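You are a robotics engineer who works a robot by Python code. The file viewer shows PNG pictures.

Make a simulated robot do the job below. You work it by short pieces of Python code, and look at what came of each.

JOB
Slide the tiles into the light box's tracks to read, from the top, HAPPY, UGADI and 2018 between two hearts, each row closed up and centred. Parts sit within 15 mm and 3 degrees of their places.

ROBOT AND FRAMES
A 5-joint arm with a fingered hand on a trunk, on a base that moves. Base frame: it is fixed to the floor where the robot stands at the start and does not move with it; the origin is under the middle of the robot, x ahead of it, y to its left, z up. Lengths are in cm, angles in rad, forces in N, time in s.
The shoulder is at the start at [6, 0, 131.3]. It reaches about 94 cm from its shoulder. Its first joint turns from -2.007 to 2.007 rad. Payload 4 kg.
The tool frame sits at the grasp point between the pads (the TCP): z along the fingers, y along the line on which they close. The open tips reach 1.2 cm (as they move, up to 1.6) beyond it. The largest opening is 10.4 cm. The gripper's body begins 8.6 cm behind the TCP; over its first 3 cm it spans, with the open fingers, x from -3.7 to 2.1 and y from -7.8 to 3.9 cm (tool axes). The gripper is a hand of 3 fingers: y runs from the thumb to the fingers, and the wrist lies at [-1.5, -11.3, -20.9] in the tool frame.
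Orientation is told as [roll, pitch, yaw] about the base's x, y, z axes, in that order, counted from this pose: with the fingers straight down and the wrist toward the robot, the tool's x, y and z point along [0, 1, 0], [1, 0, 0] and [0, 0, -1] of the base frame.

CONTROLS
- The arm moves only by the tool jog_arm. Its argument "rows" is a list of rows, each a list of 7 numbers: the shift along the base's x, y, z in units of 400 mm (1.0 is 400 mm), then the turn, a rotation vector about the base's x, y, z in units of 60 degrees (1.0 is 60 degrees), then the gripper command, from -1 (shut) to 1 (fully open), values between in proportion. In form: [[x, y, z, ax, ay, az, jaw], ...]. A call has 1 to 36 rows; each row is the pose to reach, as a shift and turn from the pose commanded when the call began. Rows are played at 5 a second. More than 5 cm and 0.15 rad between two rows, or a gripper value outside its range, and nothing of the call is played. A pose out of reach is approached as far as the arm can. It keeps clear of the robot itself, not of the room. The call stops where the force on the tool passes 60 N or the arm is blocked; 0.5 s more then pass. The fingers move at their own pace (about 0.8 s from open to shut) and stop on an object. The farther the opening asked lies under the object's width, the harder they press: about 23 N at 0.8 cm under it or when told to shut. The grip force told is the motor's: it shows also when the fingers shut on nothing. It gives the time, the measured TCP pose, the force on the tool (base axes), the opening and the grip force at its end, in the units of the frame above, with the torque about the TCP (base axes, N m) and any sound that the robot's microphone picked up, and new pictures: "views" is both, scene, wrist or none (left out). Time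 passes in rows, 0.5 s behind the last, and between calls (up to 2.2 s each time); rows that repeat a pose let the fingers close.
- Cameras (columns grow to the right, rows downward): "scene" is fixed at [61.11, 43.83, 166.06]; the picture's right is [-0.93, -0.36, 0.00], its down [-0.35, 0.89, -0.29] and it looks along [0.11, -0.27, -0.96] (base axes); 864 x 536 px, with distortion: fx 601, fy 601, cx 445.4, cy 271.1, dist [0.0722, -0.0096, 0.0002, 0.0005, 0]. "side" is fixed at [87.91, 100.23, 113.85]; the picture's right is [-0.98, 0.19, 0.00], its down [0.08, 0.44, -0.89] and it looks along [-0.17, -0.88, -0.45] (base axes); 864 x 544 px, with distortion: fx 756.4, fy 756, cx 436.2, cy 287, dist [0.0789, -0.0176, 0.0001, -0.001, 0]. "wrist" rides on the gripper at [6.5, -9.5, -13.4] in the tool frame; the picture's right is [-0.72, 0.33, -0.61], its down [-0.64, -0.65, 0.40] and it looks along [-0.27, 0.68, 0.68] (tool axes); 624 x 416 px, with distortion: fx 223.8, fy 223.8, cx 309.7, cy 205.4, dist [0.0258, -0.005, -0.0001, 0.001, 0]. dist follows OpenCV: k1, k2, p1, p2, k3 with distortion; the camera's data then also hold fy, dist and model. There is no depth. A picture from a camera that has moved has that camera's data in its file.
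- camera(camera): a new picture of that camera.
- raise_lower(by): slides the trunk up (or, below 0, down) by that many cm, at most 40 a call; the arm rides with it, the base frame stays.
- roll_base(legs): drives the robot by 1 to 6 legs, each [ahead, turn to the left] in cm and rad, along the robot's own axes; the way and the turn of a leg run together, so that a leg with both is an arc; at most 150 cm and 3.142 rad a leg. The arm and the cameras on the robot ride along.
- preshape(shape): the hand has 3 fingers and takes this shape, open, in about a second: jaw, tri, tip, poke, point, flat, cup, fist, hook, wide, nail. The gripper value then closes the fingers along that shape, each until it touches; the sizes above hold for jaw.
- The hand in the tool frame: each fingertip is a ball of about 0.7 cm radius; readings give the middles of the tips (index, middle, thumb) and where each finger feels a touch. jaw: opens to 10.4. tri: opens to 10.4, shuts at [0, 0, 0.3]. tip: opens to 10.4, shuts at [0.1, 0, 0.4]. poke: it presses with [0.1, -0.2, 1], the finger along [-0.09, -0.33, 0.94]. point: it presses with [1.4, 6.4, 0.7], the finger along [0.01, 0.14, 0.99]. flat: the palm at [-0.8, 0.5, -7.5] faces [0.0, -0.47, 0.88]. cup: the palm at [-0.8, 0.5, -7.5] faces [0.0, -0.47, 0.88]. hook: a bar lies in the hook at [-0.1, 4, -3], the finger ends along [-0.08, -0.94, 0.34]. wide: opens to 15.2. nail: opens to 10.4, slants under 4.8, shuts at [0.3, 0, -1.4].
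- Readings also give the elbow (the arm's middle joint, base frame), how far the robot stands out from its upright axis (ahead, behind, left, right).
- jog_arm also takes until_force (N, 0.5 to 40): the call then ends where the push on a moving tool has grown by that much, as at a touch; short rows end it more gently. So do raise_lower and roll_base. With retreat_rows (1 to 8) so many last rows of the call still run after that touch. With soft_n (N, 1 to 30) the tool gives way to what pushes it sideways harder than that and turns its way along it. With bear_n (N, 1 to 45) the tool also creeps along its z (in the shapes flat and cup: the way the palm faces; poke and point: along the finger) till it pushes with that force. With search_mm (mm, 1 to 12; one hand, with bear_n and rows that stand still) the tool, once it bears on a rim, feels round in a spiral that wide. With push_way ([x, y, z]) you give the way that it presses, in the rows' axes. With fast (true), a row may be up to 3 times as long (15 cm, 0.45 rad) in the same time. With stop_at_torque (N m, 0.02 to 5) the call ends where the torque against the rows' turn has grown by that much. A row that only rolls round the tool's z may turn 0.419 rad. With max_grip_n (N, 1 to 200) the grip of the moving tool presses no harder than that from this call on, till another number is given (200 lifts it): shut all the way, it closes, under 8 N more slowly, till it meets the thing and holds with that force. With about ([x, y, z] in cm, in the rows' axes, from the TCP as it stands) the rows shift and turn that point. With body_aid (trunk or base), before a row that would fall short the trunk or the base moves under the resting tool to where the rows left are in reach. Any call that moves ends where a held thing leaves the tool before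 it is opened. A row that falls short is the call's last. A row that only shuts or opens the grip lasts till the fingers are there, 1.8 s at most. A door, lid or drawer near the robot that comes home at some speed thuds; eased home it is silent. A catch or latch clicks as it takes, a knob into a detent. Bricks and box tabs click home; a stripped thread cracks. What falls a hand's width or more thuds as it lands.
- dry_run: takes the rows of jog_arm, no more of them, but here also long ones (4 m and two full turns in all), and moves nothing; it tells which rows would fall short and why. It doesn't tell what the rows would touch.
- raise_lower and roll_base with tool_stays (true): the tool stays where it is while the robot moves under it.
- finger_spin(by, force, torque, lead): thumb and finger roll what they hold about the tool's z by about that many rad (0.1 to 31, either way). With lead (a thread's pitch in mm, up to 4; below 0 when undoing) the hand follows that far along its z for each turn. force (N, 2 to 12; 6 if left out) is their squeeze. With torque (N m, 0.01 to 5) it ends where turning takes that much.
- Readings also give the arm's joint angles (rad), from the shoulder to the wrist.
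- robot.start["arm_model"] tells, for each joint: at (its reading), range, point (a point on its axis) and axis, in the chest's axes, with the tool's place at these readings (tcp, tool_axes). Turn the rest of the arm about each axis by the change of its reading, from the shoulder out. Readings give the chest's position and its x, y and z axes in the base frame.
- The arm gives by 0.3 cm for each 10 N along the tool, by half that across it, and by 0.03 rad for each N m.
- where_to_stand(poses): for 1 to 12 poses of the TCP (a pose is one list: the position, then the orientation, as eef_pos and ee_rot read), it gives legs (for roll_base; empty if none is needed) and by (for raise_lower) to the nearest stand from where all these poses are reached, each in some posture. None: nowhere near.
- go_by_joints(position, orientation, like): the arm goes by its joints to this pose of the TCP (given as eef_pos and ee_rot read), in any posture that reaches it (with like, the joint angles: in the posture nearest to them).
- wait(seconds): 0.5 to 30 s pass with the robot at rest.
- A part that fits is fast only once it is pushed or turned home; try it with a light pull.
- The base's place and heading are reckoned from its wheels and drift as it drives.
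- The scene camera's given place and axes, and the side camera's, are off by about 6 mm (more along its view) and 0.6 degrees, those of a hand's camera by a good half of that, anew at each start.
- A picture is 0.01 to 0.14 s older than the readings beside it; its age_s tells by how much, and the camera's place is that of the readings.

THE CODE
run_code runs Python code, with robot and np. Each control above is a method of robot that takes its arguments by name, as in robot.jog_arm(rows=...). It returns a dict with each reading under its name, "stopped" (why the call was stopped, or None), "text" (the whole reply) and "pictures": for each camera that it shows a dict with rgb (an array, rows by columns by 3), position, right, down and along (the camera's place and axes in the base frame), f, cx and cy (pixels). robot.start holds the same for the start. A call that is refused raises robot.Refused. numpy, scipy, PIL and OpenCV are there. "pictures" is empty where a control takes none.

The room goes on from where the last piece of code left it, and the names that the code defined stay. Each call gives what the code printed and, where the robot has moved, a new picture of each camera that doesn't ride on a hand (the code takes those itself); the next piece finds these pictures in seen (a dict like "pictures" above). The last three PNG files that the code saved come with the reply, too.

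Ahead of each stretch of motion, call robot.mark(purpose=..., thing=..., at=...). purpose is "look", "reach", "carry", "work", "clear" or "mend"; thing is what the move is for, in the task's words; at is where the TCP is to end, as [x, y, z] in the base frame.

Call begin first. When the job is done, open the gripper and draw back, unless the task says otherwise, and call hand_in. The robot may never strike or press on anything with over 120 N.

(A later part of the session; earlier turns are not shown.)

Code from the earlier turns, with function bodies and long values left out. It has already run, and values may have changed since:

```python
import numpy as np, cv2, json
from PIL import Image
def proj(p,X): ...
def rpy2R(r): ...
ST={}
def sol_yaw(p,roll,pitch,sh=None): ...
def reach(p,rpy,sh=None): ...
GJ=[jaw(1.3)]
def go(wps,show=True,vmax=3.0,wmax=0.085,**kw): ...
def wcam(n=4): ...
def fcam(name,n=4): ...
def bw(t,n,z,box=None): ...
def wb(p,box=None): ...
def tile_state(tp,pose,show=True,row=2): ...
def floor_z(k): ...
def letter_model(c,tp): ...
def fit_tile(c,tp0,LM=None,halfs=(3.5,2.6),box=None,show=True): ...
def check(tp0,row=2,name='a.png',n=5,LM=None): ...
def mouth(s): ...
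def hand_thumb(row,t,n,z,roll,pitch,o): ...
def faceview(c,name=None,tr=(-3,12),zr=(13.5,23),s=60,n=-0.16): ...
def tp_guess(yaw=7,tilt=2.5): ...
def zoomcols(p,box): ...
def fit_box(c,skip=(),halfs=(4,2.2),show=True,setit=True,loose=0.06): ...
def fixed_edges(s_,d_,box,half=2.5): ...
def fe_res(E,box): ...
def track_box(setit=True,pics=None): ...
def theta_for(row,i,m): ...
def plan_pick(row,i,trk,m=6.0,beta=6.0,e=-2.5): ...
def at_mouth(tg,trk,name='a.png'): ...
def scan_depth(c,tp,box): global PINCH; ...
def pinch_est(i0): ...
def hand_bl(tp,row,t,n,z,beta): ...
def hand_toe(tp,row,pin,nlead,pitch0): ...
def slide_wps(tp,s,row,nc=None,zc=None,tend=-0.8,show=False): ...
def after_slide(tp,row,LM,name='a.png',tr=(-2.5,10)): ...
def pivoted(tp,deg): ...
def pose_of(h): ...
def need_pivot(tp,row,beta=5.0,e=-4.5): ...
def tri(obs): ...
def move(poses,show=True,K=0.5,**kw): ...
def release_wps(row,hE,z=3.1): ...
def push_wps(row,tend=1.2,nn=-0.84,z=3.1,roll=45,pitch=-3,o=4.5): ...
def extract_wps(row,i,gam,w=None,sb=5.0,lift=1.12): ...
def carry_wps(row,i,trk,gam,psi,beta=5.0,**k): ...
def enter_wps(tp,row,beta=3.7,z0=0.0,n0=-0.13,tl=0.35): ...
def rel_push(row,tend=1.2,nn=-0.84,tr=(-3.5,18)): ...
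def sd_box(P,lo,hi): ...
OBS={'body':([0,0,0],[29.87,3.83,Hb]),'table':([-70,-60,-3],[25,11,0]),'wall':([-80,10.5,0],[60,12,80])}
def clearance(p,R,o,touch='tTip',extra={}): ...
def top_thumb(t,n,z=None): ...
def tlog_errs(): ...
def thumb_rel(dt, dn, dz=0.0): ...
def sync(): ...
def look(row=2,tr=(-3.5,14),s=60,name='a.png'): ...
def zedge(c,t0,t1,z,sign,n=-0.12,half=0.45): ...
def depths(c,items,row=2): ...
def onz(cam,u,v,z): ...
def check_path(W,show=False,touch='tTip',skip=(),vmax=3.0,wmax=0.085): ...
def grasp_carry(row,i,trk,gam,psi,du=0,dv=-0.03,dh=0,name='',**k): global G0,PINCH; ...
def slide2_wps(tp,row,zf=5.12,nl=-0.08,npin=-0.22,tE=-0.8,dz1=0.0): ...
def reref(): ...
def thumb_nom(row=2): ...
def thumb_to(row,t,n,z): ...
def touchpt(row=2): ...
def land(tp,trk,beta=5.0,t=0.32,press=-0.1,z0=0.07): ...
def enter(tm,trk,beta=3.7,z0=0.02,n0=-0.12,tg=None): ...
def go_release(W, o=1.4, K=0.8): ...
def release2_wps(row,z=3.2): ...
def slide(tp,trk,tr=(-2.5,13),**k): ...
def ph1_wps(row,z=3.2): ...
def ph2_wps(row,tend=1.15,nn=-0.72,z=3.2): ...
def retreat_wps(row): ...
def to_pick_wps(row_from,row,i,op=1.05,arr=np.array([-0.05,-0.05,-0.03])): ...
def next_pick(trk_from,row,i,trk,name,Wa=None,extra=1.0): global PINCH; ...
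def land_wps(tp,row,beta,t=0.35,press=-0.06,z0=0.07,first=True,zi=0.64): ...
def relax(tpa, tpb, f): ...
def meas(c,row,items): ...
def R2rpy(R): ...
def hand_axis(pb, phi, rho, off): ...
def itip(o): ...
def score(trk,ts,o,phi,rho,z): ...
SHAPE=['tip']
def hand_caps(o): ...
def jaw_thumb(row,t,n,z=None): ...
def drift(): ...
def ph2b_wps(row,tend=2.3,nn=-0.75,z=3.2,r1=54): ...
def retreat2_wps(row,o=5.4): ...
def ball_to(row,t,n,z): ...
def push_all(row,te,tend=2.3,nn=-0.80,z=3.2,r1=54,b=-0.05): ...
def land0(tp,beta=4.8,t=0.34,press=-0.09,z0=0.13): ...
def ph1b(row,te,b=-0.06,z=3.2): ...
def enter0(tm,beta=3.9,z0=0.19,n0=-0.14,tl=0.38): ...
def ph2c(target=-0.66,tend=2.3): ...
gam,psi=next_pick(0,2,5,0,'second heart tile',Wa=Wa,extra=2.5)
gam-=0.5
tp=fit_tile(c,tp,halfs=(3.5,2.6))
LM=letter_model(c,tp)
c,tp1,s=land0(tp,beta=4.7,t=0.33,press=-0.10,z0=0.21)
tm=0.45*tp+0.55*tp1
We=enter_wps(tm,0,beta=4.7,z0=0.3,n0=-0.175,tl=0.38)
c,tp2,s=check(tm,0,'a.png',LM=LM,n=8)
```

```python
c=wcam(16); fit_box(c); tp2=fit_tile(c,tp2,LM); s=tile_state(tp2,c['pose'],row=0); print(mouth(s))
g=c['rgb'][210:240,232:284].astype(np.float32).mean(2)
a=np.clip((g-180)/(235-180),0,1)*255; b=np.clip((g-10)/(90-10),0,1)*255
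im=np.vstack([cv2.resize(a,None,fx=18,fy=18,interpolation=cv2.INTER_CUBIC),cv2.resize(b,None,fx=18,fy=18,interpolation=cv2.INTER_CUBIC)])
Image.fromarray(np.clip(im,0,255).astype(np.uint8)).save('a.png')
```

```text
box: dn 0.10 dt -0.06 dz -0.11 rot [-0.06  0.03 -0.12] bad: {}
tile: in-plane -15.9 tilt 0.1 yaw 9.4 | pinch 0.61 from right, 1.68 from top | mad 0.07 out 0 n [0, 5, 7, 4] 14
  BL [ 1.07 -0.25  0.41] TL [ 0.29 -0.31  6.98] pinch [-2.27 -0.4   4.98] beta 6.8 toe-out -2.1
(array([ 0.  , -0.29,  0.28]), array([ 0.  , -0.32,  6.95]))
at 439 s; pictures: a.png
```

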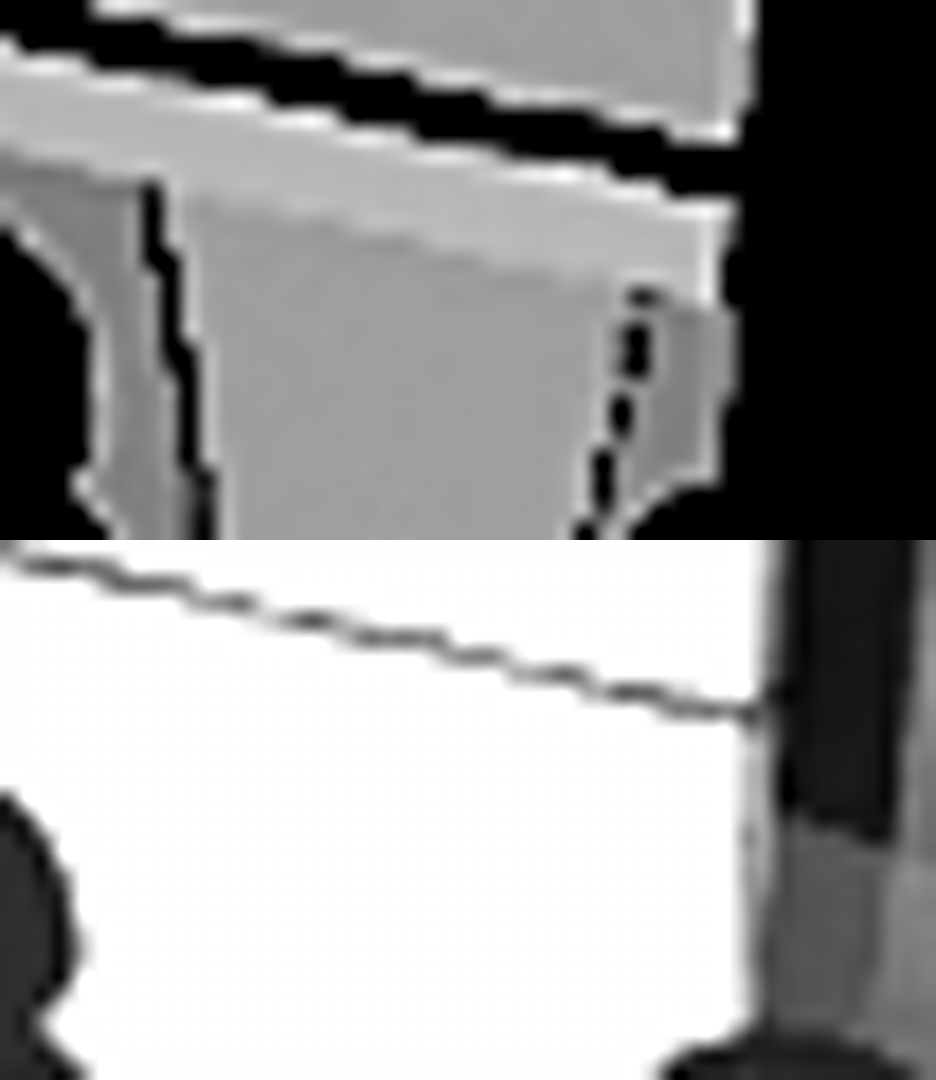

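```python
out=slide(relax(tp,tp2,0.55),0,nl=-0.16,npin=-0.27,zf=5.37,tE=-0.86,dz1=0.08)
```

```text
BL [ 1.37 -0.16  0.42] TL [ 0.8  -0.16  7.01] pinch [-1.82 -0.31  5.1 ] beta 5.0 toe-out -3.1
  BL [ 2.31 -0.16  0.5 ] TL [ 1.76 -0.16  7.09] pinch [-0.86 -0.27  5.19] beta 4.8 toe-out -2.3
t 440.0 p [100.46, 35.0, 56.82] rpy [0.521, 0.062, 0.096] F [1.9, -0.8, 0.7] open 0.0 grip 3.3 chestz 75.14 ['touch: [[0.07, -0.12, 0.41], -, [0.16, -0.17, 0.35]]', "joints allow a turn about the tool's z of: [0.0, 0.0]"]
   err [-0.02 -0.07  0.04] [ 0.02  0.18 -0.14] tips [[0.19, 0.33, 0.46], [-0.89, -0.33, -5.27], [0.0, -0.79, 0.43]] stopped None
box: dn 0.12 dt -0.06 dz -0.06 rot [-0.05  0.08 -0.08] bad: {'back': -0.41}
tile: in-plane -21.9 tilt -0.7 yaw 8.1 | pinch 0.62 from right, 1.68 from top | mad 0.04 out 1 n [0, 5, 3, 2] 18
  BL [ 1.87 -0.16  0.27] TL [ 1.82 -0.19  6.89] pinch [-0.93 -0.32  5.18] beta 0.5 toe-out -2.8
(array([ 0.  , -0.25,  0.25]), array([ 0.  , -0.28,  6.87]))
at 440 s; pictures: scene, side, a.png
```

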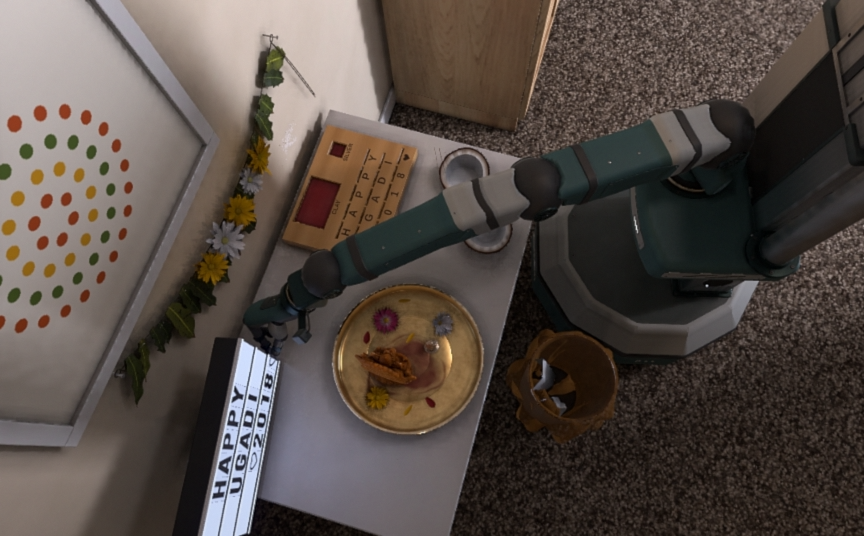

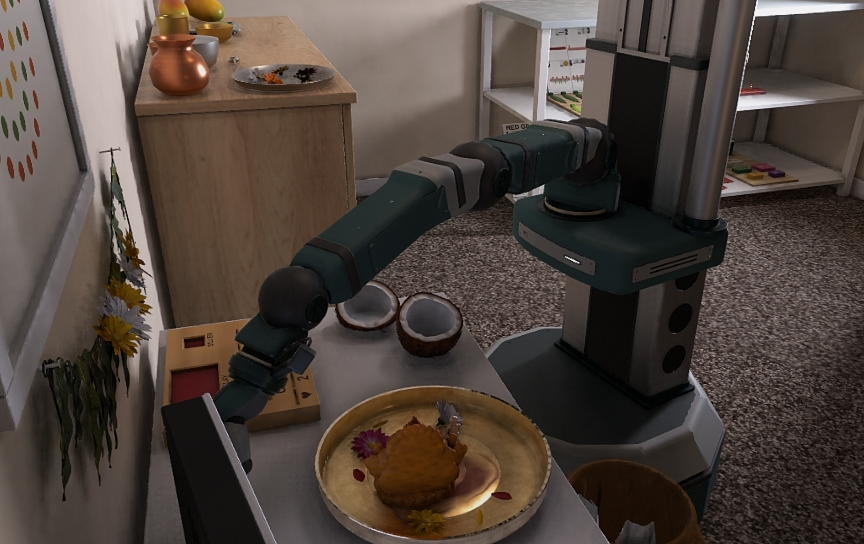

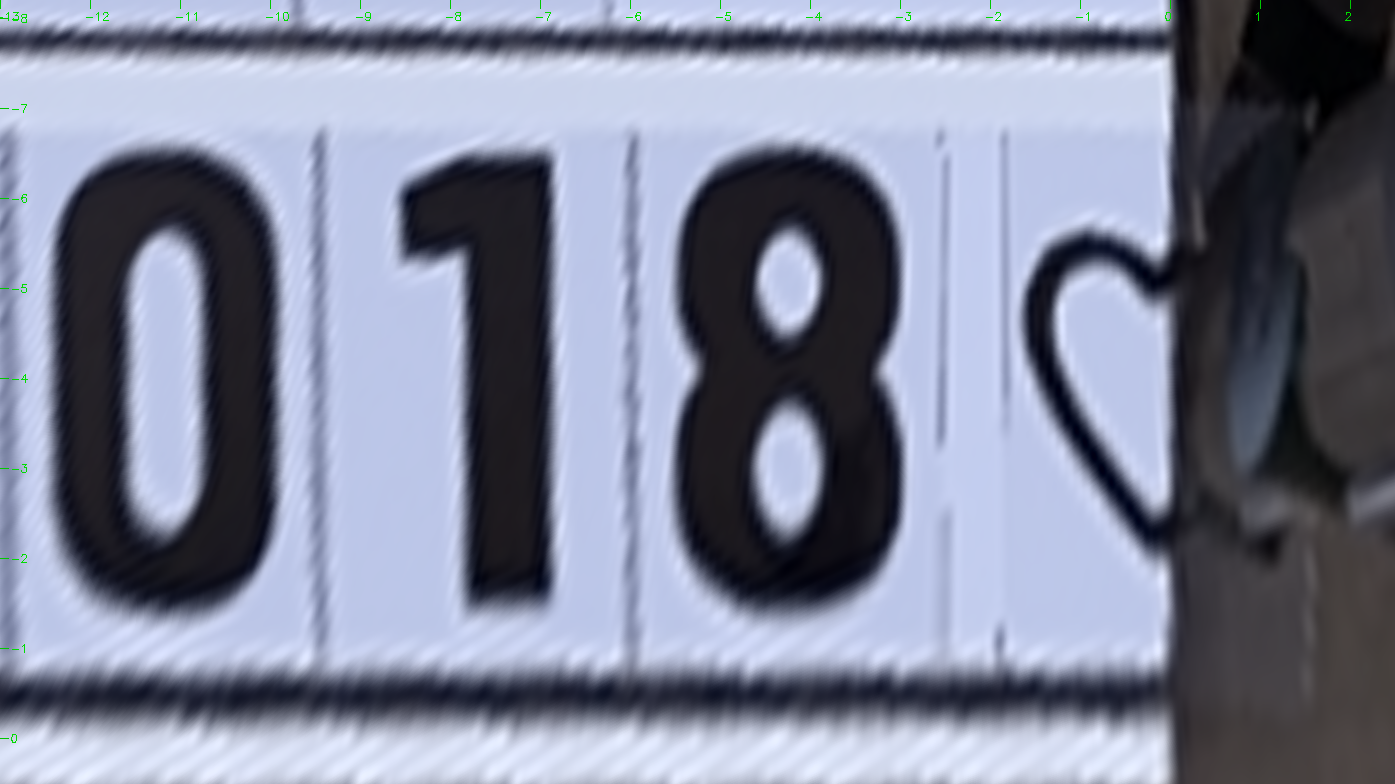

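```python
W=release2_wps(0); check_path(W)
robot.mark(purpose='clear',thing='second heart tile',at=list(map(float,W[-1][0])))
r=go_release(W); c=look(0,tr=(-4,15),s=58)
```

```text
least clearances [(('iTip', 'body'), (1.02, 0)), (('tTip', 'rail1'), (1.5, 0)), (('iMid', 'body'), (1.78, 0)), (('tTip', 'body'), (1.85, 0)), (('iTip', 'rail1'), (1.91, 0))]
t 442.7 p [104.15, 33.22, 54.95] rpy [0.784, -0.053, -0.061] F [0.7, 0.1, -0.5] open 4.3 grip 0.2 chestz 75.15 ["joints allow a turn about the tool's z of: [0.0, 0.0]"]
   err [0.17 0.11 0.02] rows 7 time 2.7 None
box: dn 0.08 dt 0.01 dz -0.00 rot [-0.1   0.03 -0.11] bad: {'back': -0.46}
[[-4.75  5.77  3.42]
 [-7.65  1.17  6.13]
 [-2.85  0.17  3.06]]
at 443 s; pictures: scene, side, a.png
```

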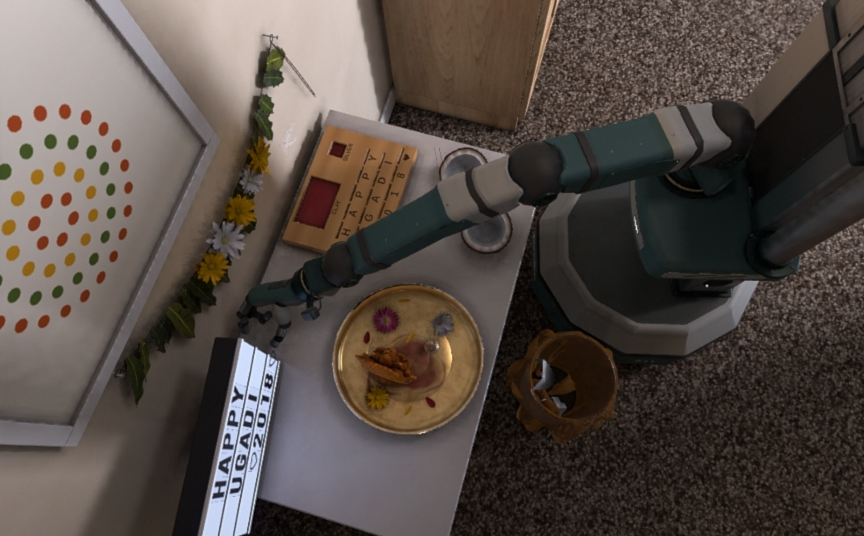

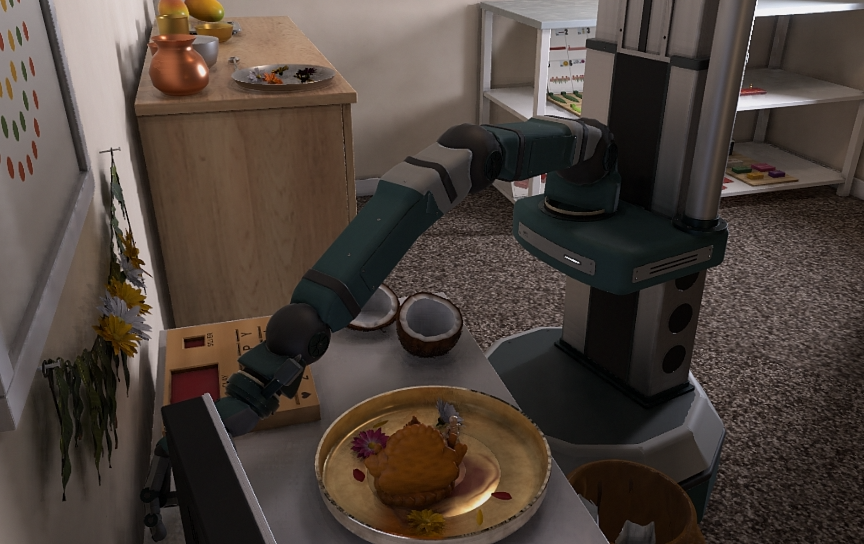

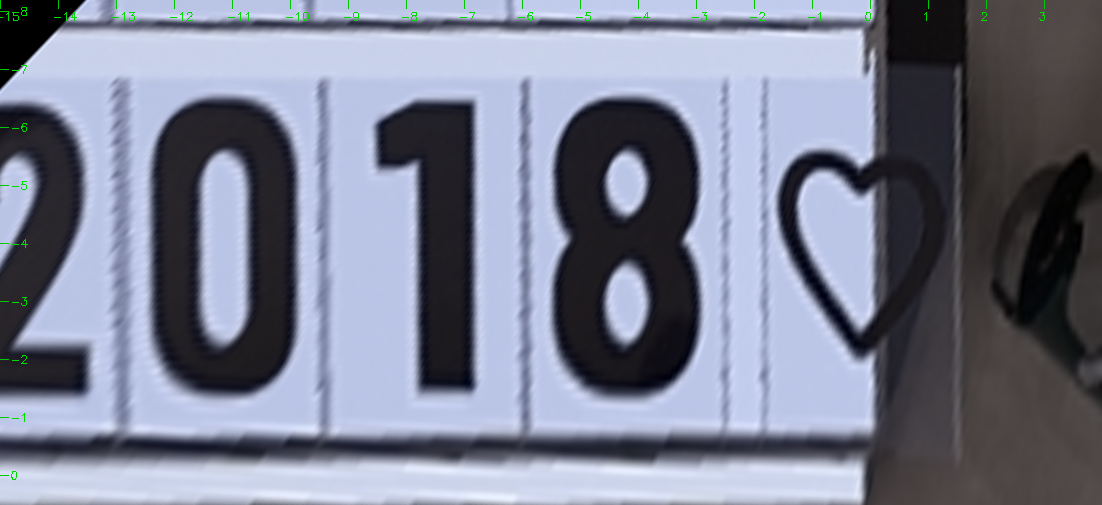

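```python
W=ph1b(0,-1.5,b=-0.03)
robot.mark(purpose='work',thing='second heart tile',at=list(map(float,W[-1][0])))
r=go(W,until_force=5,K=0.8); c=look(0,tr=(-4,16),s=55); print(touchpt(0),thumb_nom(0))
res=[]
for sh in ('tip','jaw'):
    SHAPE[0]=sh; out=[]
    for ro in range(50,76,4):
        for pi_ in (-6,-3,0,4,8,12):
            for o in ((4.5,5.0,5.5,6.5) if sh=='tip' else (5.0,5.5,6.0,7.0)):
                for z in (3.3,4.0):
                    h=hand_thumb(0,4.25,-0.78,z,ro,pi_,o); p_,R_=pose_of(h)
                    cl=[x for x in clearance(p_,R_,o) if x[0][0]!='tTip' and x[0][1] not in ('rack',)]
                    out.append((cl[0][1] if cl else 9,ro,pi_,o,z,round(float(reach(p_,sol_yaw(*h[:3]))),1),cl[:3]))
    out.sort(key=lambda x:-x[0]); print(sh); [print('  ',x) for x in out[:6]]
SHAPE[0]='tip'
s_,d_=fcam('scene',2),fcam('side',2)
def drawobs(cc,names):
    im=cc['rgb'].astype(np.uint8).copy()
    for nm in names:
        lo,hi=OBS[nm]; V=[bw(a,b,z) for a in (lo[0],hi[0]) for b in (lo[1],hi[1]) for z in (lo[2],hi[2])]; uv=proj(cc,np.array(V)).astype(int)
        for i in range(8):
            for j in (1,2,4):
                if not i&j: cv2.line(im,tuple(map(int,uv[i])),tuple(map(int,uv[i|j])),(0,255,0),1)
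    return im
a=drawobs(s_,['idol','bell','plate'])[250:470,230:520]; b=drawobs(d_,['idol','bell','plate'])[324:544,230:600]
Image.fromarray(cv2.resize(np.hstack([a,b]),None,fx=2.3,fy=2.3,interpolation=cv2.INTER_CUBIC)).save('b.png')
```

```text
t 444.0 p [103.06, 34.83, 54.8] rpy [0.785, -0.05, -0.04] F [0.6, 0.1, -0.1] open 4.3 grip 0.0 chestz 75.14 ["joints allow a turn about the tool's z of: [0.0, 0.0]"]
   err [-0.15 -0.04 -0.14] [-0.07  0.12  0.05] tips [[0.04, 3.06, 0.44], [-0.97, -0.34, -4.7], [-0.06, -3.01, 0.35]] stopped None
box: dn 0.02 dt 0.03 dz -0.11 rot [-0.04  0.04 -0.01] bad: {}
[[-2.81  5.41  3.4 ]
 [-5.86  0.7   6.14]
 [-1.08 -0.4   3.08]]
None [-1.03 -0.45  3.18]
tip
   (0.13, 70, 8, 6.5, 4.0, 67.4, [(('mTip', 'body'), 0.13), (('mMid', 'body'), 0.13), (('wrist', 'idol'), 0.19)])
   (0.13, 70, 12, 6.5, 4.0, 67.4, [(('wrist', 'idol'), 0.13), (('mTip', 'body'), 0.16), (('mMid', 'body'), 0.16)])
   (0.12, 66, 8, 6.5, 3.3, 67.8, [(('mTip', 'body'), 0.12), (('mMid', 'body'), 0.12), (('wrist', 'idol'), 0.14)])
   (0.12, 66, 8, 6.5, 4.0, 67.7, [(('mTip', 'body'), 0.12), (('mMid', 'body'), 0.12), (('wrist', 'idol'), 0.14)])
   (0.1, 58, 12, 6.5, 3.3, 68.8, [(('mTip', 'body'), 0.1), (('mMid', 'body'), 0.1), (('wrist', 'idol'), 0.24)])
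   (0.1, 58, 12, 6.5, 4.0, 68.8, [(('mTip', 'body'), 0.1), (('mMid', 'body'), 0.1), (('wrist', 'idol'), 0.45)])
jaw
   (1.08, 50, 4, 6.0, 4.0, 69.5, [(('tMid', 'rail1'), 1.08), (('tProx', 'rail1'), 1.17), (('tMid', 'body'), 1.21)])
   (1.06, 54, 8, 7.0, 4.0, 69.4, [(('wrist', 'idol'), 1.06), (('tMid', 'rail1'), 1.14), (('tProx', 'rail1'), 1.18)])
   (1.06, 54, 12, 7.0, 4.0, 69.6, [(('mTip', 'table'), 1.06), (('tMid', 'rail1'), 1.09), (('tProx', 'rail1'), 1.16)])
   (1.05, 50, 8, 6.0, 3.3, 69.9, [(('tProx', 'rail1'), 1.05), (('mTip', 'table'), 1.13), (('tMid', 'body'), 1.17)])
   (1.04, 50, 4, 5.5, 4.0, 69.4, [(('mTip', 'body'), 1.04), (('tMid', 'rail1'), 1.09), (('wrist', 'idol'), 1.13)])
   (1.02, 50, 8, 6.0, 4.0, 69.9, [(('tMid', 'rail1'), 1.02), (('tProx', 'rail1'), 1.11), (('tMid', 'body'), 1.17)])
at 444 s; pictures: scene, side, a.png, b.png
```

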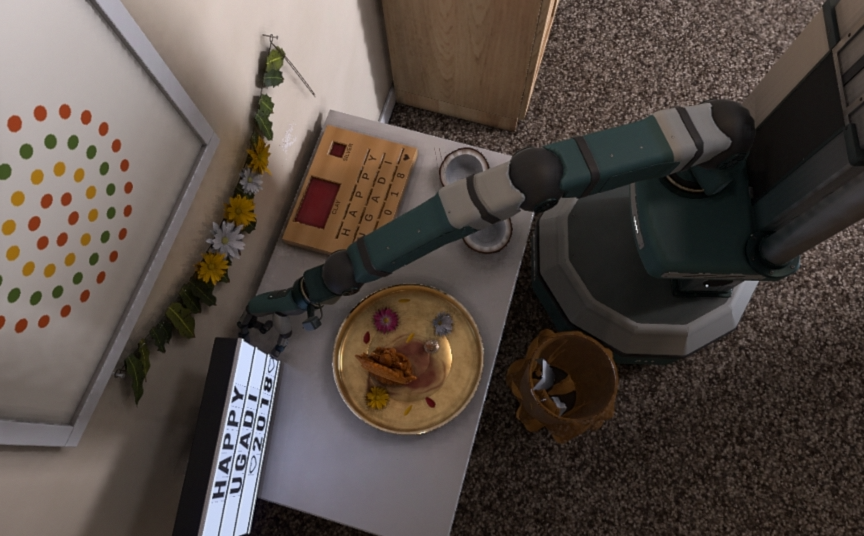

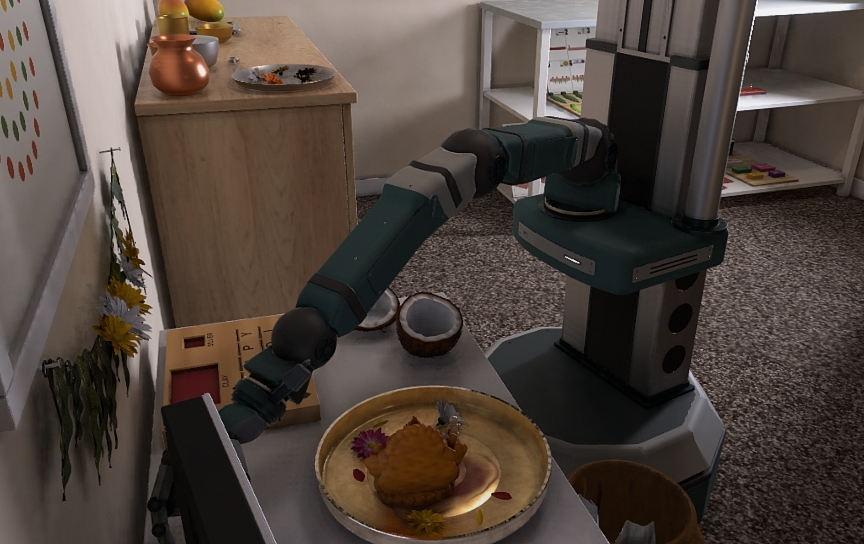

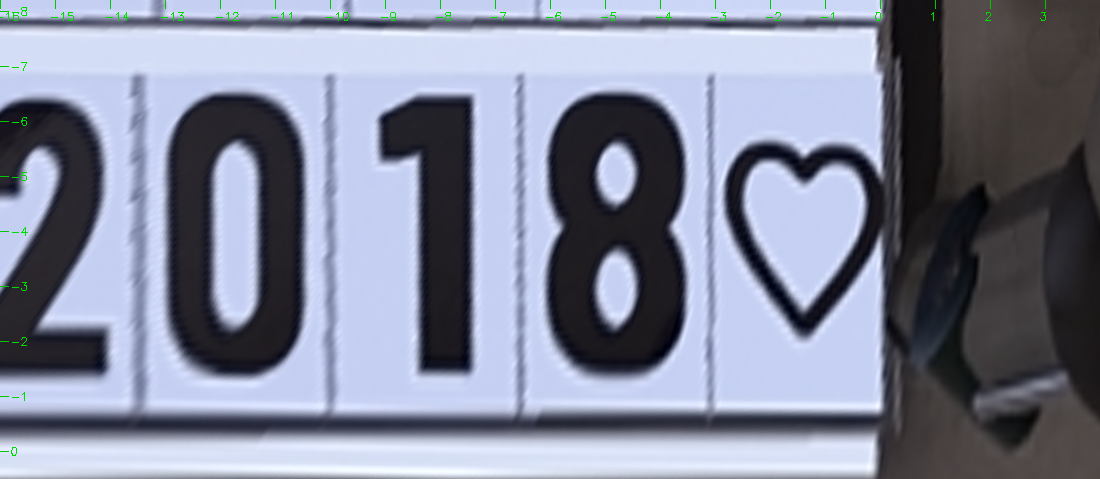

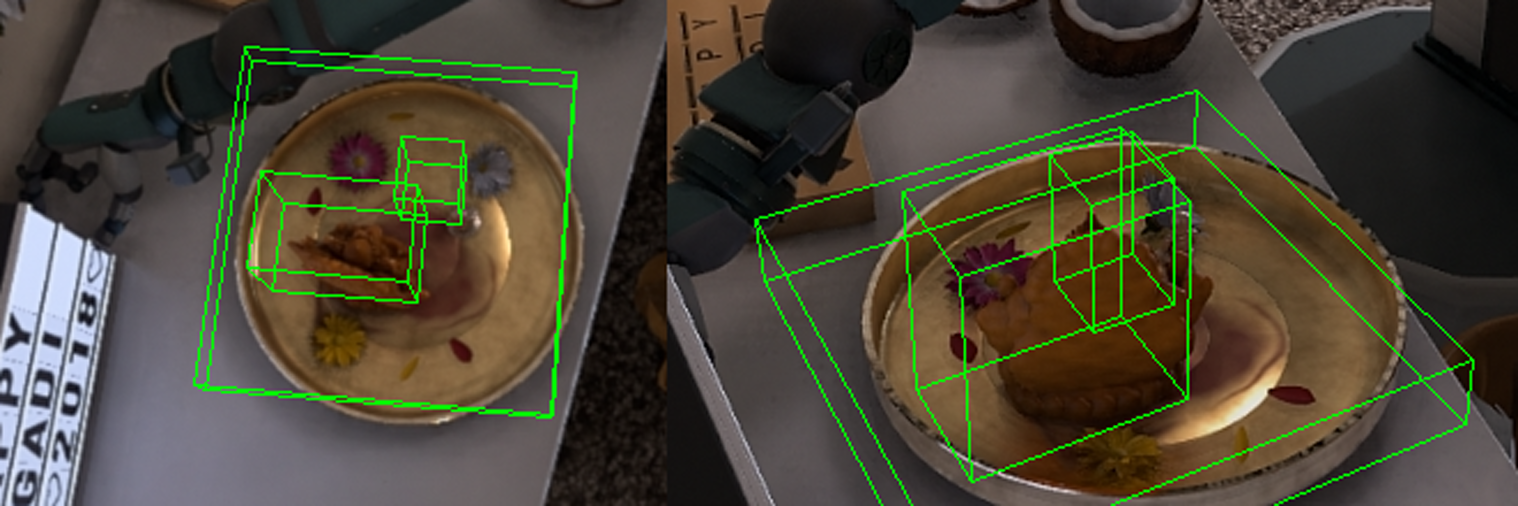

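```python
OBS['idol']=([-4.0,-27.5,0],[3.0,-15.5,12.4]); OBS['rack']=([-50,-19,0],[-21.5,2,3.2])
out=[]
for ro in range(56,80,3):
    for pi_ in (0,3,6,9,12):
        for o in (5.5,6.5,7.0,7.5,8.0):
            h=hand_thumb(0,4.25,-0.78,3.3,ro,pi_,o); p_,R_=pose_of(h); rc=float(reach(p_,sol_yaw(*h[:3])))
            if rc>68.6: continue
            cl=[x for x in clearance(p_,R_,o) if x[0][0]!='tTip']
            out.append((cl[0][1],ro,pi_,o,round(rc,1),cl[:4]))
out.sort(key=lambda x:-x[0]); [print(x) for x in out[:14]];
```

```text
(0.53, 68, 12, 8.0, 68.1, [(('mTip', 'body'), 0.53), (('mMid', 'body'), 0.53), (('wrist', 'plate'), 0.58), (('palm', 'plate'), 1.12)])
(0.52, 65, 12, 8.0, 68.4, [(('mTip', 'body'), 0.52), (('mMid', 'body'), 0.52), (('iTip', 'table'), 1.11), (('iMid', 'wall'), 1.15)])
(0.5, 68, 9, 8.0, 68.1, [(('mTip', 'body'), 0.5), (('mMid', 'body'), 0.5), (('wrist', 'plate'), 0.55), (('iMid', 'wall'), 1.03)])
(0.48, 65, 9, 8.0, 68.3, [(('mTip', 'body'), 0.48), (('mMid', 'body'), 0.48), (('iMid', 'wall'), 0.98), (('iTip', 'wall'), 1.08)])
(0.46, 68, 6, 8.0, 68.0, [(('mTip', 'body'), 0.46), (('mMid', 'body'), 0.46), (('wrist', 'plate'), 0.49), (('iMid', 'wall'), 0.9)])
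(0.42, 65, 6, 8.0, 68.2, [(('mTip', 'body'), 0.42), (('mMid', 'body'), 0.42), (('iMid', 'wall'), 0.84), (('iTip', 'wall'), 0.94)])
(0.41, 68, 3, 8.0, 68.0, [(('mTip', 'body'), 0.41), (('mMid', 'body'), 0.41), (('wrist', 'plate'), 0.42), (('iMid', 'wall'), 0.81)])
(0.41, 68, 12, 7.5, 68.0, [(('mTip', 'body'), 0.41), (('mMid', 'body'), 0.41), (('wrist', 'plate'), 0.58), (('palm', 'plate'), 1.06)])
(0.4, 65, 12, 7.5, 68.2, [(('mTip', 'body'), 0.4), (('mMid', 'body'), 0.4), (('iTip', 'table'), 1.22), (('wrist', 'plate'), 1.36)])
(0.38, 62, 6, 8.0, 68.5, [(('mTip', 'body'), 0.38), (('mMid', 'body'), 0.38), (('iMid', 'wall'), 0.77), (('iTip', 'wall'), 0.87)])
(0.38, 62, 12, 7.5, 68.6, [(('mTip', 'body'), 0.38), (('mMid', 'body'), 0.38), (('iTip', 'table'), 1.21), (('tMid', 'body'), 1.36)])
(0.38, 68, 9, 7.5, 67.9, [(('mTip', 'body'), 0.38), (('mMid', 'body'), 0.38), (('wrist', 'plate'), 0.52), (('palm', 'plate'), 1.07)])
(0.37, 65, 3, 8.0, 68.2, [(('mTip', 'body'), 0.37), (('mMid', 'body'), 0.37), (('iMid', 'wall'), 0.74), (('iTip', 'wall'), 0.84)])
(0.36, 65, 9, 7.5, 68.2, [(('mTip', 'body'), 0.36), (('mMid', 'body'), 0.36), (('wrist', 'plate'), 1.31), (('iMid', 'wall'), 1.38)])
at 444 s; pictures: none, as the robot has not moved
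```

```python
print(ST['text'])
print(OBS); print(SHAPE,GJ)
s_,d_=track_box(False)
c=look(0,tr=(-4,27),s=35)
Image.fromarray(d_['rgb'].astype(np.uint8)).save('b.png')
Image.fromarray(c['rgb'].astype(np.uint8)).resize((1248,832)).save('c.png')
print(thumb_nom(0))
```

```text
time: 444.0
eef_pos: [103.06, 34.83, 54.8]
ee_rot: [0.785, -0.05, -0.04]
force: [0.6, 0.1, -0.1]
torque: [-0.01, -0.03, -0.02]
opening: 4.3
finger_force: 0.0
shape: tip
fingertips: [[0.04, 3.06, 0.44], [-0.97, -0.34, -4.7], [-0.06, -3.01, 0.35]]
joint angles: [-0.367, 1.281, 0.0, 0.775, 0.0, 0.079, 0.986]
elbow: [64.78, -1.88, 81.37]
joints allow a turn about the tool's z of: [0.0, 0.0]
trunk travel left (down, up): [-26.5, 72.5]
robot x, y, heading: [33.27, -24.75, 0.323]
stands out: [89.5, 28.6, 36.9, 32.6]
chest position: [33.36, -24.92, 75.14]
chest axes: [[0.9479, 0.3187, 0.0], [-0.3187, 0.9479, -0.0002], [0.0, 0.0002, 1.0]]
{'body': ([0, 0, 0], [29.87, 3.83, np.float64(22.073035985059754)]), 'table': ([-70, -60, -3], [25, 11, 0]), 'wall': ([-80, 9.7, 0], [60, 12, 80]), 'rail0': ([0, -0.37, 0], [29.87, 0, np.float64(0.7666168493271222)]), 'rail1': ([0, -0.37, np.float64(6.908756561237999)], [29.87, 0, np.float64(7.958756561237999)]), 'rail2': ([0, -0.37, np.float64(14.100896273148877)], [29.87, 0, np.float64(15.150896273148875)]), 'rail3': ([0, -0.37, np.float64(21.293035985059753)], [29.87, 0, np.float64(22.073035985059754)]), 'flowers': ([-45, 4.5, 20.3], [-6.8, 11, 30]), 'plate': ([-17.8, -37.6, 0], [10, -9.6, 4.2]), 'idol': ([-4.0, -27.5, 0], [3.0, -15.5, 12.4]), 'bell': ([-10, -29, 0], [-5, -24, 8.5]), 'rack': ([-50, -19, 0], [-21.5, 2, 3.2])}
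['tip'] [-0.1346153846153847]
box moved: n 1.505 t 1.796 yaw 2.94 {}
box: dn 0.02 dt 0.03 dz -0.11 rot [-0.04  0.04 -0.01] bad: {}
[[-2.81  5.41  3.4 ]
 [-5.86  0.7   6.14]
 [-1.08 -0.4   3.08]]
[-1.03 -0.45  3.18]
at 444 s; pictures: a.png, b.png, c.png
```

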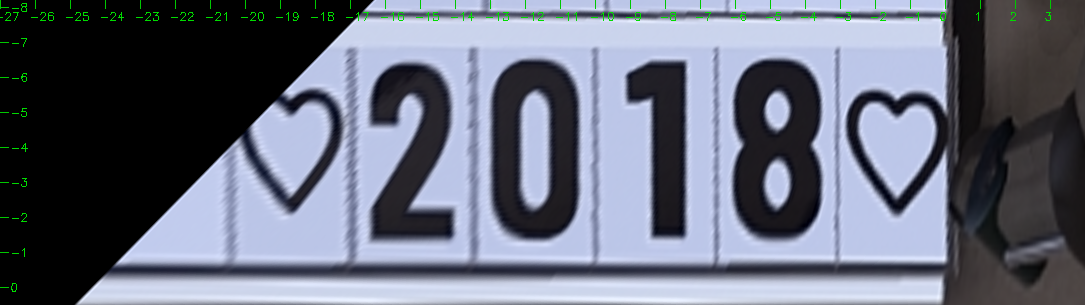

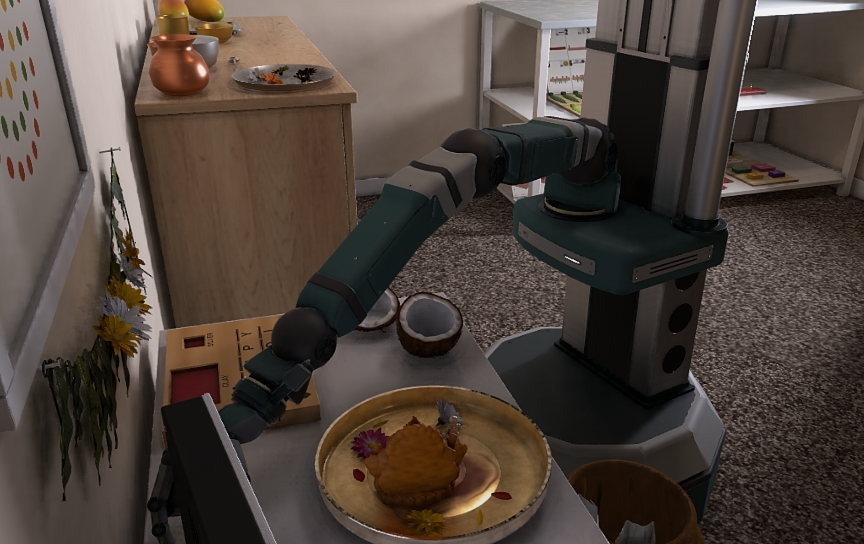

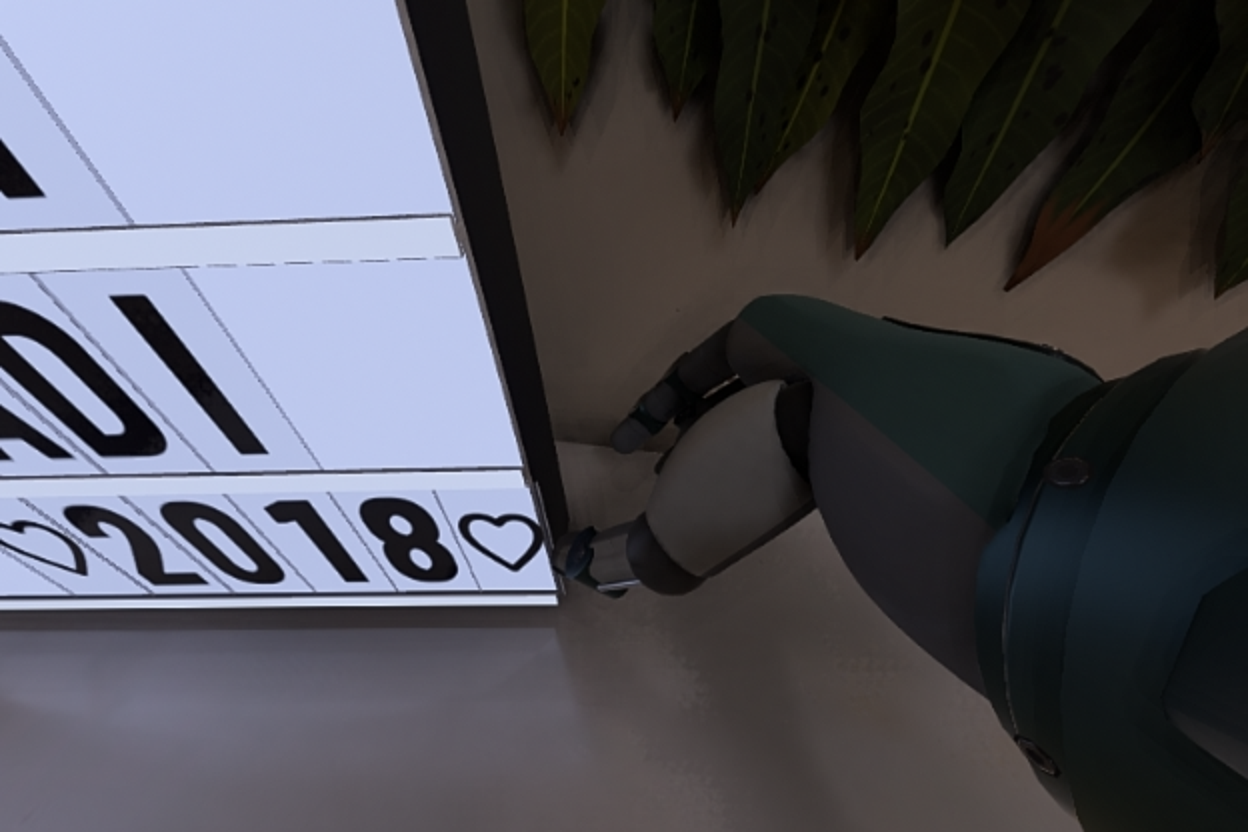

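```python
W=[(*hand_thumb(0,-1.35,-0.55,3.25,52,1,5.6),2),(*hand_thumb(0,-1.3,-0.6,3.3,65,9,7.5),4)]
check_path(W,True)
for t,n in [(-0.75,-0.6),(-0.1,-0.76),(2.3,-0.76),(4.2,-0.76)]:
    p,ro,pi_,g=hand_thumb(0,t,n,3.3,65,9,7.5)
    q=sol_yaw(p,ro,pi_); R=rpy2R(q)
    print(t,n,np.round(q,3),clearance(p,R,7.5),'reach %.1f'%reach(p,q))
    for A,B,ra,rb,nm in hand_caps(7.5):
        if t==4.2: print('   ',nm,np.round(wb(p+R@A),2),np.round(wb(p+R@B),2),ra,rb)
```

```text
0 [-2.5  2.5  4. ] [48. -1. -4.] reach 66.8 [(('tTip', 'body'), 1.4), (('tMid', 'body'), 2.06), (('tMid', 'rail1'), 2.41)]
1 [-3.   2.7  3.8] [52.  1. -8.] reach 66.4 [(('tTip', 'body'), 1.6), (('tMid', 'body'), 2.28), (('iMid', 'wall'), 2.39)]
2 [-3.3  2.8  3.7] [ 56.   3. -10.] reach 66.1 [(('tTip', 'body'), 1.64), (('iMid', 'wall'), 2.11), (('iTip', 'wall'), 2.21)]
3 [-3.6  3.   3.5] [ 60.   6. -13.] reach 65.8 [(('tTip', 'body'), 1.65), (('iMid', 'wall'), 1.84), (('iTip', 'wall'), 1.94)]
4 [-3.8  3.1  3.3] [ 64.   8. -14.] reach 65.7 [(('wrist', 'plate'), 1.51), (('iMid', 'wall'), 1.63), (('tTip', 'body'), 1.66)]
5 [-3.8  3.2  3.2] [ 65.   9. -15.] reach 65.6 [(('wrist', 'plate'), 1.18), (('iMid', 'wall'), 1.55), (('palm', 'plate'), 1.57)]
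least clearances [(('wrist', 'plate'), (1.18, 5)), (('tTip', 'body'), (1.4, 0)), (('iMid', 'wall'), (1.55, 5)), (('palm', 'plate'), (1.57, 5)), (('iTip', 'wall'), (1.65, 5))]
-0.75 -0.6 [ 1.13  0.16 -0.25] [(('wrist', 'plate'), 1.19), (('tTip', 'body'), 1.28), (('iMid', 'wall'), 1.51), (('palm', 'plate'), 1.6), (('iTip', 'wall'), 1.61)] reach 65.9
-0.1 -0.76 [ 1.13  0.16 -0.24] [(('tTip', 'body'), 1.11), (('wrist', 'plate'), 1.18), (('palm', 'plate'), 1.57), (('iMid', 'wall'), 1.63), (('iTip', 'table'), 1.69)] reach 66.0
2.3 -0.76 [ 1.13  0.16 -0.22] [(('tTip', 'body'), 1.0), (('wrist', 'plate'), 1.25), (('tMid', 'body'), 1.43), (('iMid', 'wall'), 1.48), (('iTip', 'wall'), 1.58)] reach 67.2
4.2 -0.76 [ 1.13  0.16 -0.2 ] [(('mTip', 'body'), 0.41), (('mMid', 'body'), 0.41), (('tTip', 'body'), 0.99), (('wrist', 'plate'), 1.31), (('iMid', 'wall'), 1.37)] reach 68.1
    iTip [0.17 7.39 2.39] [-1.28  7.43  2.94] 0.7 0.8
    iMid [-1.28  7.43  2.94] [-3.14  6.63  4.15] 0.9 0.95
    iProx [-3.14  6.63  4.15] [-5.92  3.08  6.6 ] 0.95 1.2
    mTip [-2.19  0.94  4.38] [-1.31  2.03  3.47] 0.7 0.9
    mMid [-1.31  2.03  3.47] [-2.73  4.42  3.11] 0.9 1.0
    mProx [-2.73  4.42  3.11] [-6.45  2.54  5.08] 1.0 1.2
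    tTip [ 4.38 -1.14  3.84] [ 2.91 -2.36  4.78] 0.7 0.82
    tMid [ 2.91 -2.36  4.78] [ 0.   -3.32  5.91] 0.95 1.1
    tProx [ 0.   -3.32  5.91] [-5.39 -3.    7.34] 1.2 1.9
    wrist [-7.82 -8.15  8.89] [-11.04 -14.69  12.33] 3.6 4.6
    cam [-3.06 -7.87 16.07] [-4.11 -9.47 16.44] 2.2 2.2
    palm [-6.64  1.67  4.56] [-7.97 -7.23  8.17] 1.6 2.8
    palm [-5.86  2.46  6.8 ] [-7.19 -6.43 10.41] 1.6 2.8
at 444 s; pictures: none, as the robot has not moved
```

```python
sync()
W=[(*hand_thumb(0,-1.35,-0.55,3.25,52,1,5.6),2),(*hand_thumb(0,-1.2,-0.6,3.3,65,9,7.5),4)]
robot.mark(purpose="reach",thing="last heart tile of the bottom row",at=[float(v) for v in W[-1][0]])
r=go(W,K=1.0)
print(ST['text'])
c=look(0,tr=(-4,12),s=60)
print(thumb_nom(0))
Image.fromarray(c['rgb'].astype(np.uint8)).resize((1248,832)).save('c.png')
```

```text
t 445.7 p [104.38, 33.48, 54.05] rpy [1.133, 0.157, -0.256] F [-0.3, 0.1, -0.2] open 7.54 grip 0.0 chestz 75.14 ["joints allow a turn about the tool's z of: [0.349, 0.0]"]
   err [ 0.12 -0.1   0.06] [-0.09 -0.05  0.01] tips [[-0.07, 4.5, 0.33], [-0.97, -0.34, -4.7], [0.01, -4.56, 0.25]] stopped None
time: 445.7
eef_pos: [104.38, 33.48, 54.05]
ee_rot: [1.133, 0.157, -0.256]
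force: [-0.3, 0.1, -0.2]
torque: [0.01, -0.02, -0.02]
opening: 7.54
finger_force: 0.0
shape: tip
fingertips: [[-0.07, 4.5, 0.33], [-0.97, -0.34, -4.7], [0.01, -4.56, 0.25]]
joint angles: [-0.346, 1.288, 0.0, 0.911, 0.0, -0.187, 1.428]
elbow: [65.33, -2.19, 81.21]
joints allow a turn about the tool's z of: [0.349, 0.0]
trunk travel left (down, up): [-26.5, 72.5]
robot x, y, heading: [33.27, -24.75, 0.323]
stands out: [90.8, 28.6, 36.8, 32.6]
chest position: [33.36, -24.92, 75.14]
chest axes: [[0.9479, 0.3187, -0.0001], [-0.3187, 0.9479, -0.0001], [0.0, 0.0002, 1.0]]
box: dn 0.12 dt -0.02 dz -0.05 rot [-0.07 -0.02 -0.15] bad: {}
[[-5.78  7.11  1.77]
 [-7.76  0.67  3.82]
 [-1.33 -0.64  3.29]]
[-1.28 -0.62  3.29]
at 446 s; pictures: scene, side, a.png, c.png
```

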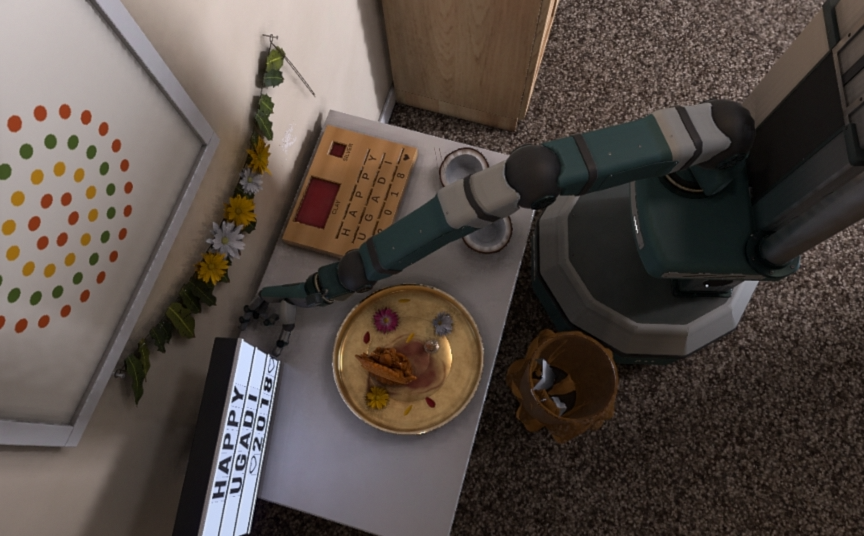

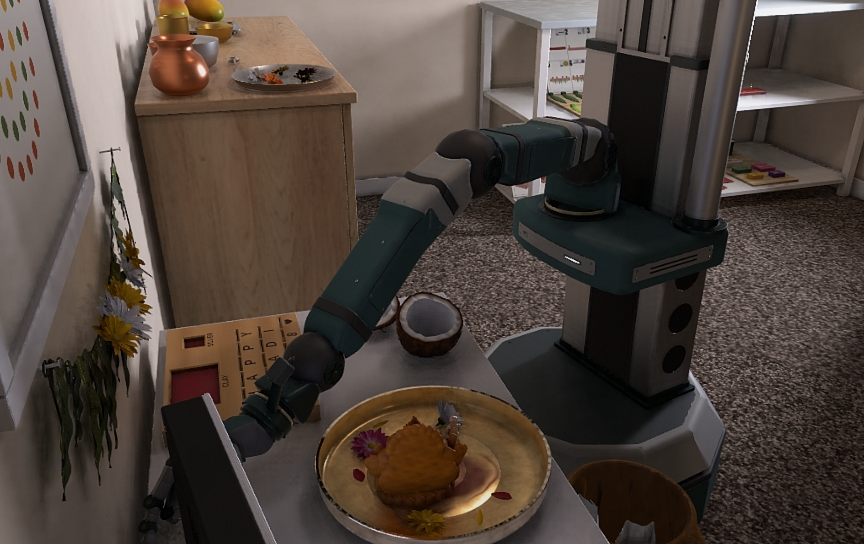

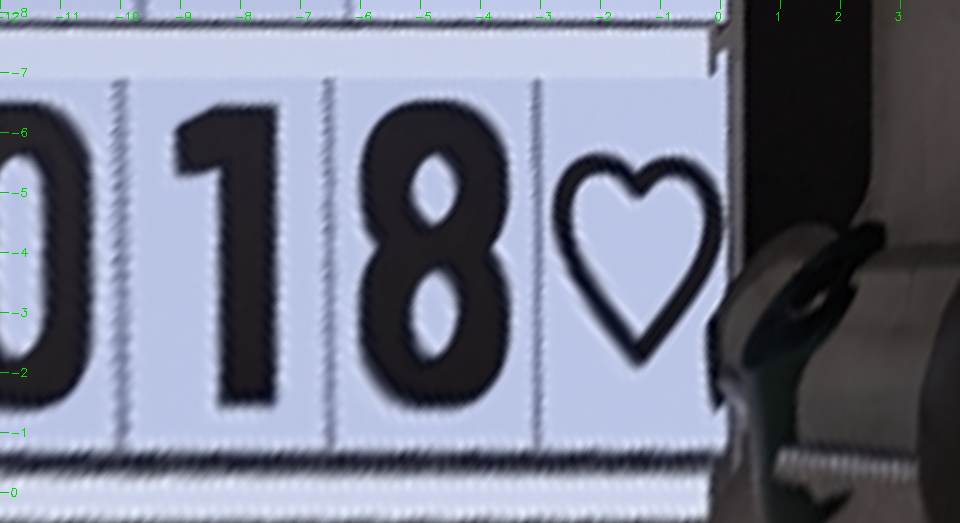

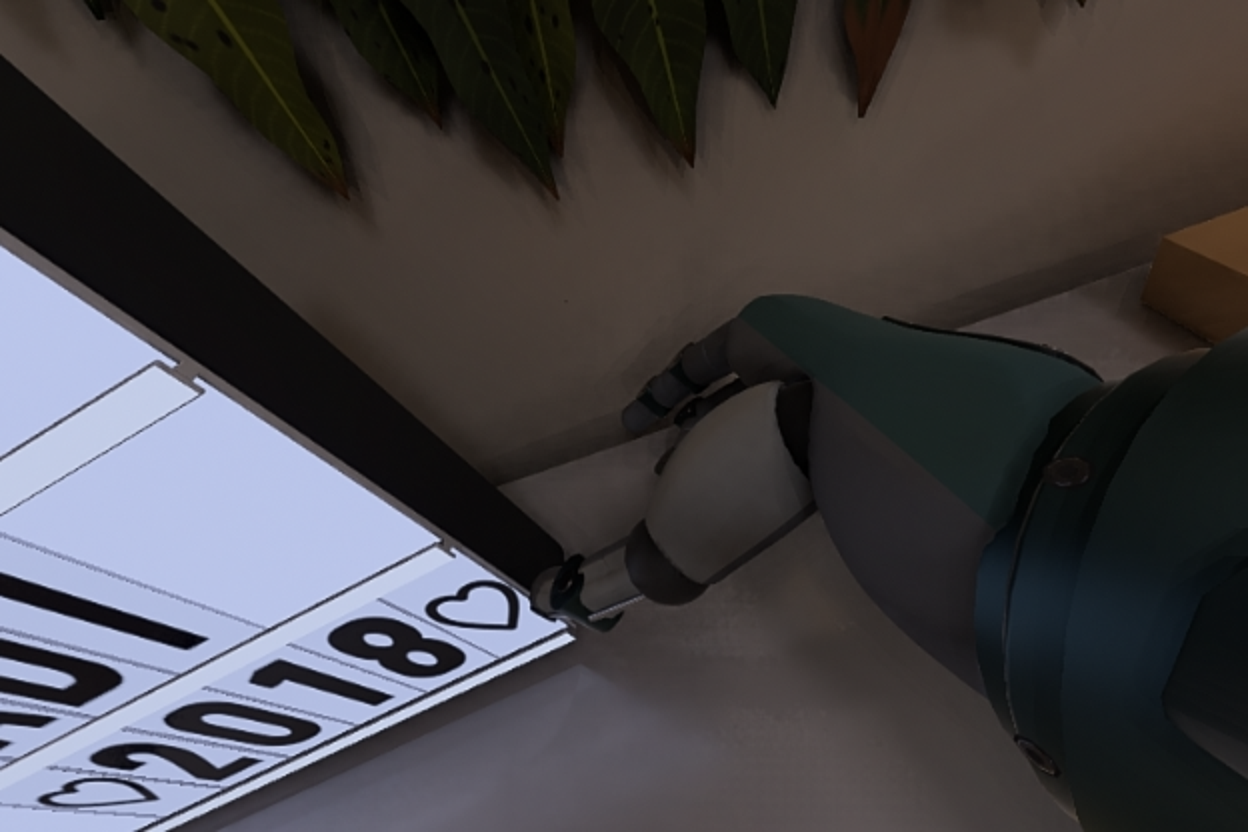

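```python
sync()
W=[(*ball_to(0,-0.7,-0.66,3.3),1),(*ball_to(0,-0.1,-0.76,3.3),2),(*ball_to(0,2.3,-0.76,3.3),5)]
check_path(W)
robot.mark(purpose="work",thing="bottom row of tiles (centre it)",at=[float(v) for v in W[-1][0]])
r=go(W,K=1.0,until_force=4)
print(ST['text'][:400]); print(touchpt(0))
c=look(0,tr=(-3,26),s=40)
print(thumb_nom(0))
Image.fromarray(c['rgb'].astype(np.uint8)).resize((1248,832)).save('c.png')
```

```text
least clearances [(('tTip', 'body'), (0.98, 7)), (('wrist', 'plate'), (1.21, 0)), (('tMid', 'body'), (1.41, 7)), (('iMid', 'wall'), (1.45, 7)), (('iTip', 'wall'), (1.55, 7))]
t 447.9 p [103.21, 37.2, 54.11] rpy [1.137, 0.157, -0.218] F [-0.5, -0.3, -0.7] open 7.54 grip 0.1 chestz 75.14 ['touch: [-, -, [0.15, -3.91, 0.63]]', "joints allow a turn about the tool's z of: [0.349, 0.0]"]
   err [-0.1   0.09  0.07] [ 0.24 -0.05 -0.  ] tips [[-0.07, 4.5, 0.33], [-0.97, -0.34, -4.7], [-0.01, -4.58, 0.29]] stopped None
time: 447.9
eef_pos: [103.21, 37.2, 54.11]
ee_rot: [1.137, 0.157, -0.218]
force: [-0.5, -0.3, -0.7]
torque: [0.01, -0.03, 0.0]
opening: 7.54
finger_force: 0.1
shape: tip
fingertips: [[-0.07, 4.5, 0.33], [-0.97, -0.34, -4.7], [-0.01, -4.58, 0.29]]
touch: [-, -, [0.15, -3.91, 0.63]]
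joint angles: [-0.387, 1.361, 0.0, 0.759, 0.0, -0.11, 1.433]
elbow: [64.73, -0.76, 78.49]
joints allow a turn about th
[array([ 2.47, -0.08,  3.24])]
box: dn 0.17 dt -0.01 dz -0.08 rot [ 0.01 -0.07  0.13] bad: {'back': -0.5}
[[-1.79  7.    1.87]
 [-3.98  0.64  3.92]
 [ 2.43 -0.89  3.37]]
[ 2.45 -0.87  3.4 ]
at 448 s; pictures: scene, side, a.png, c.png
```

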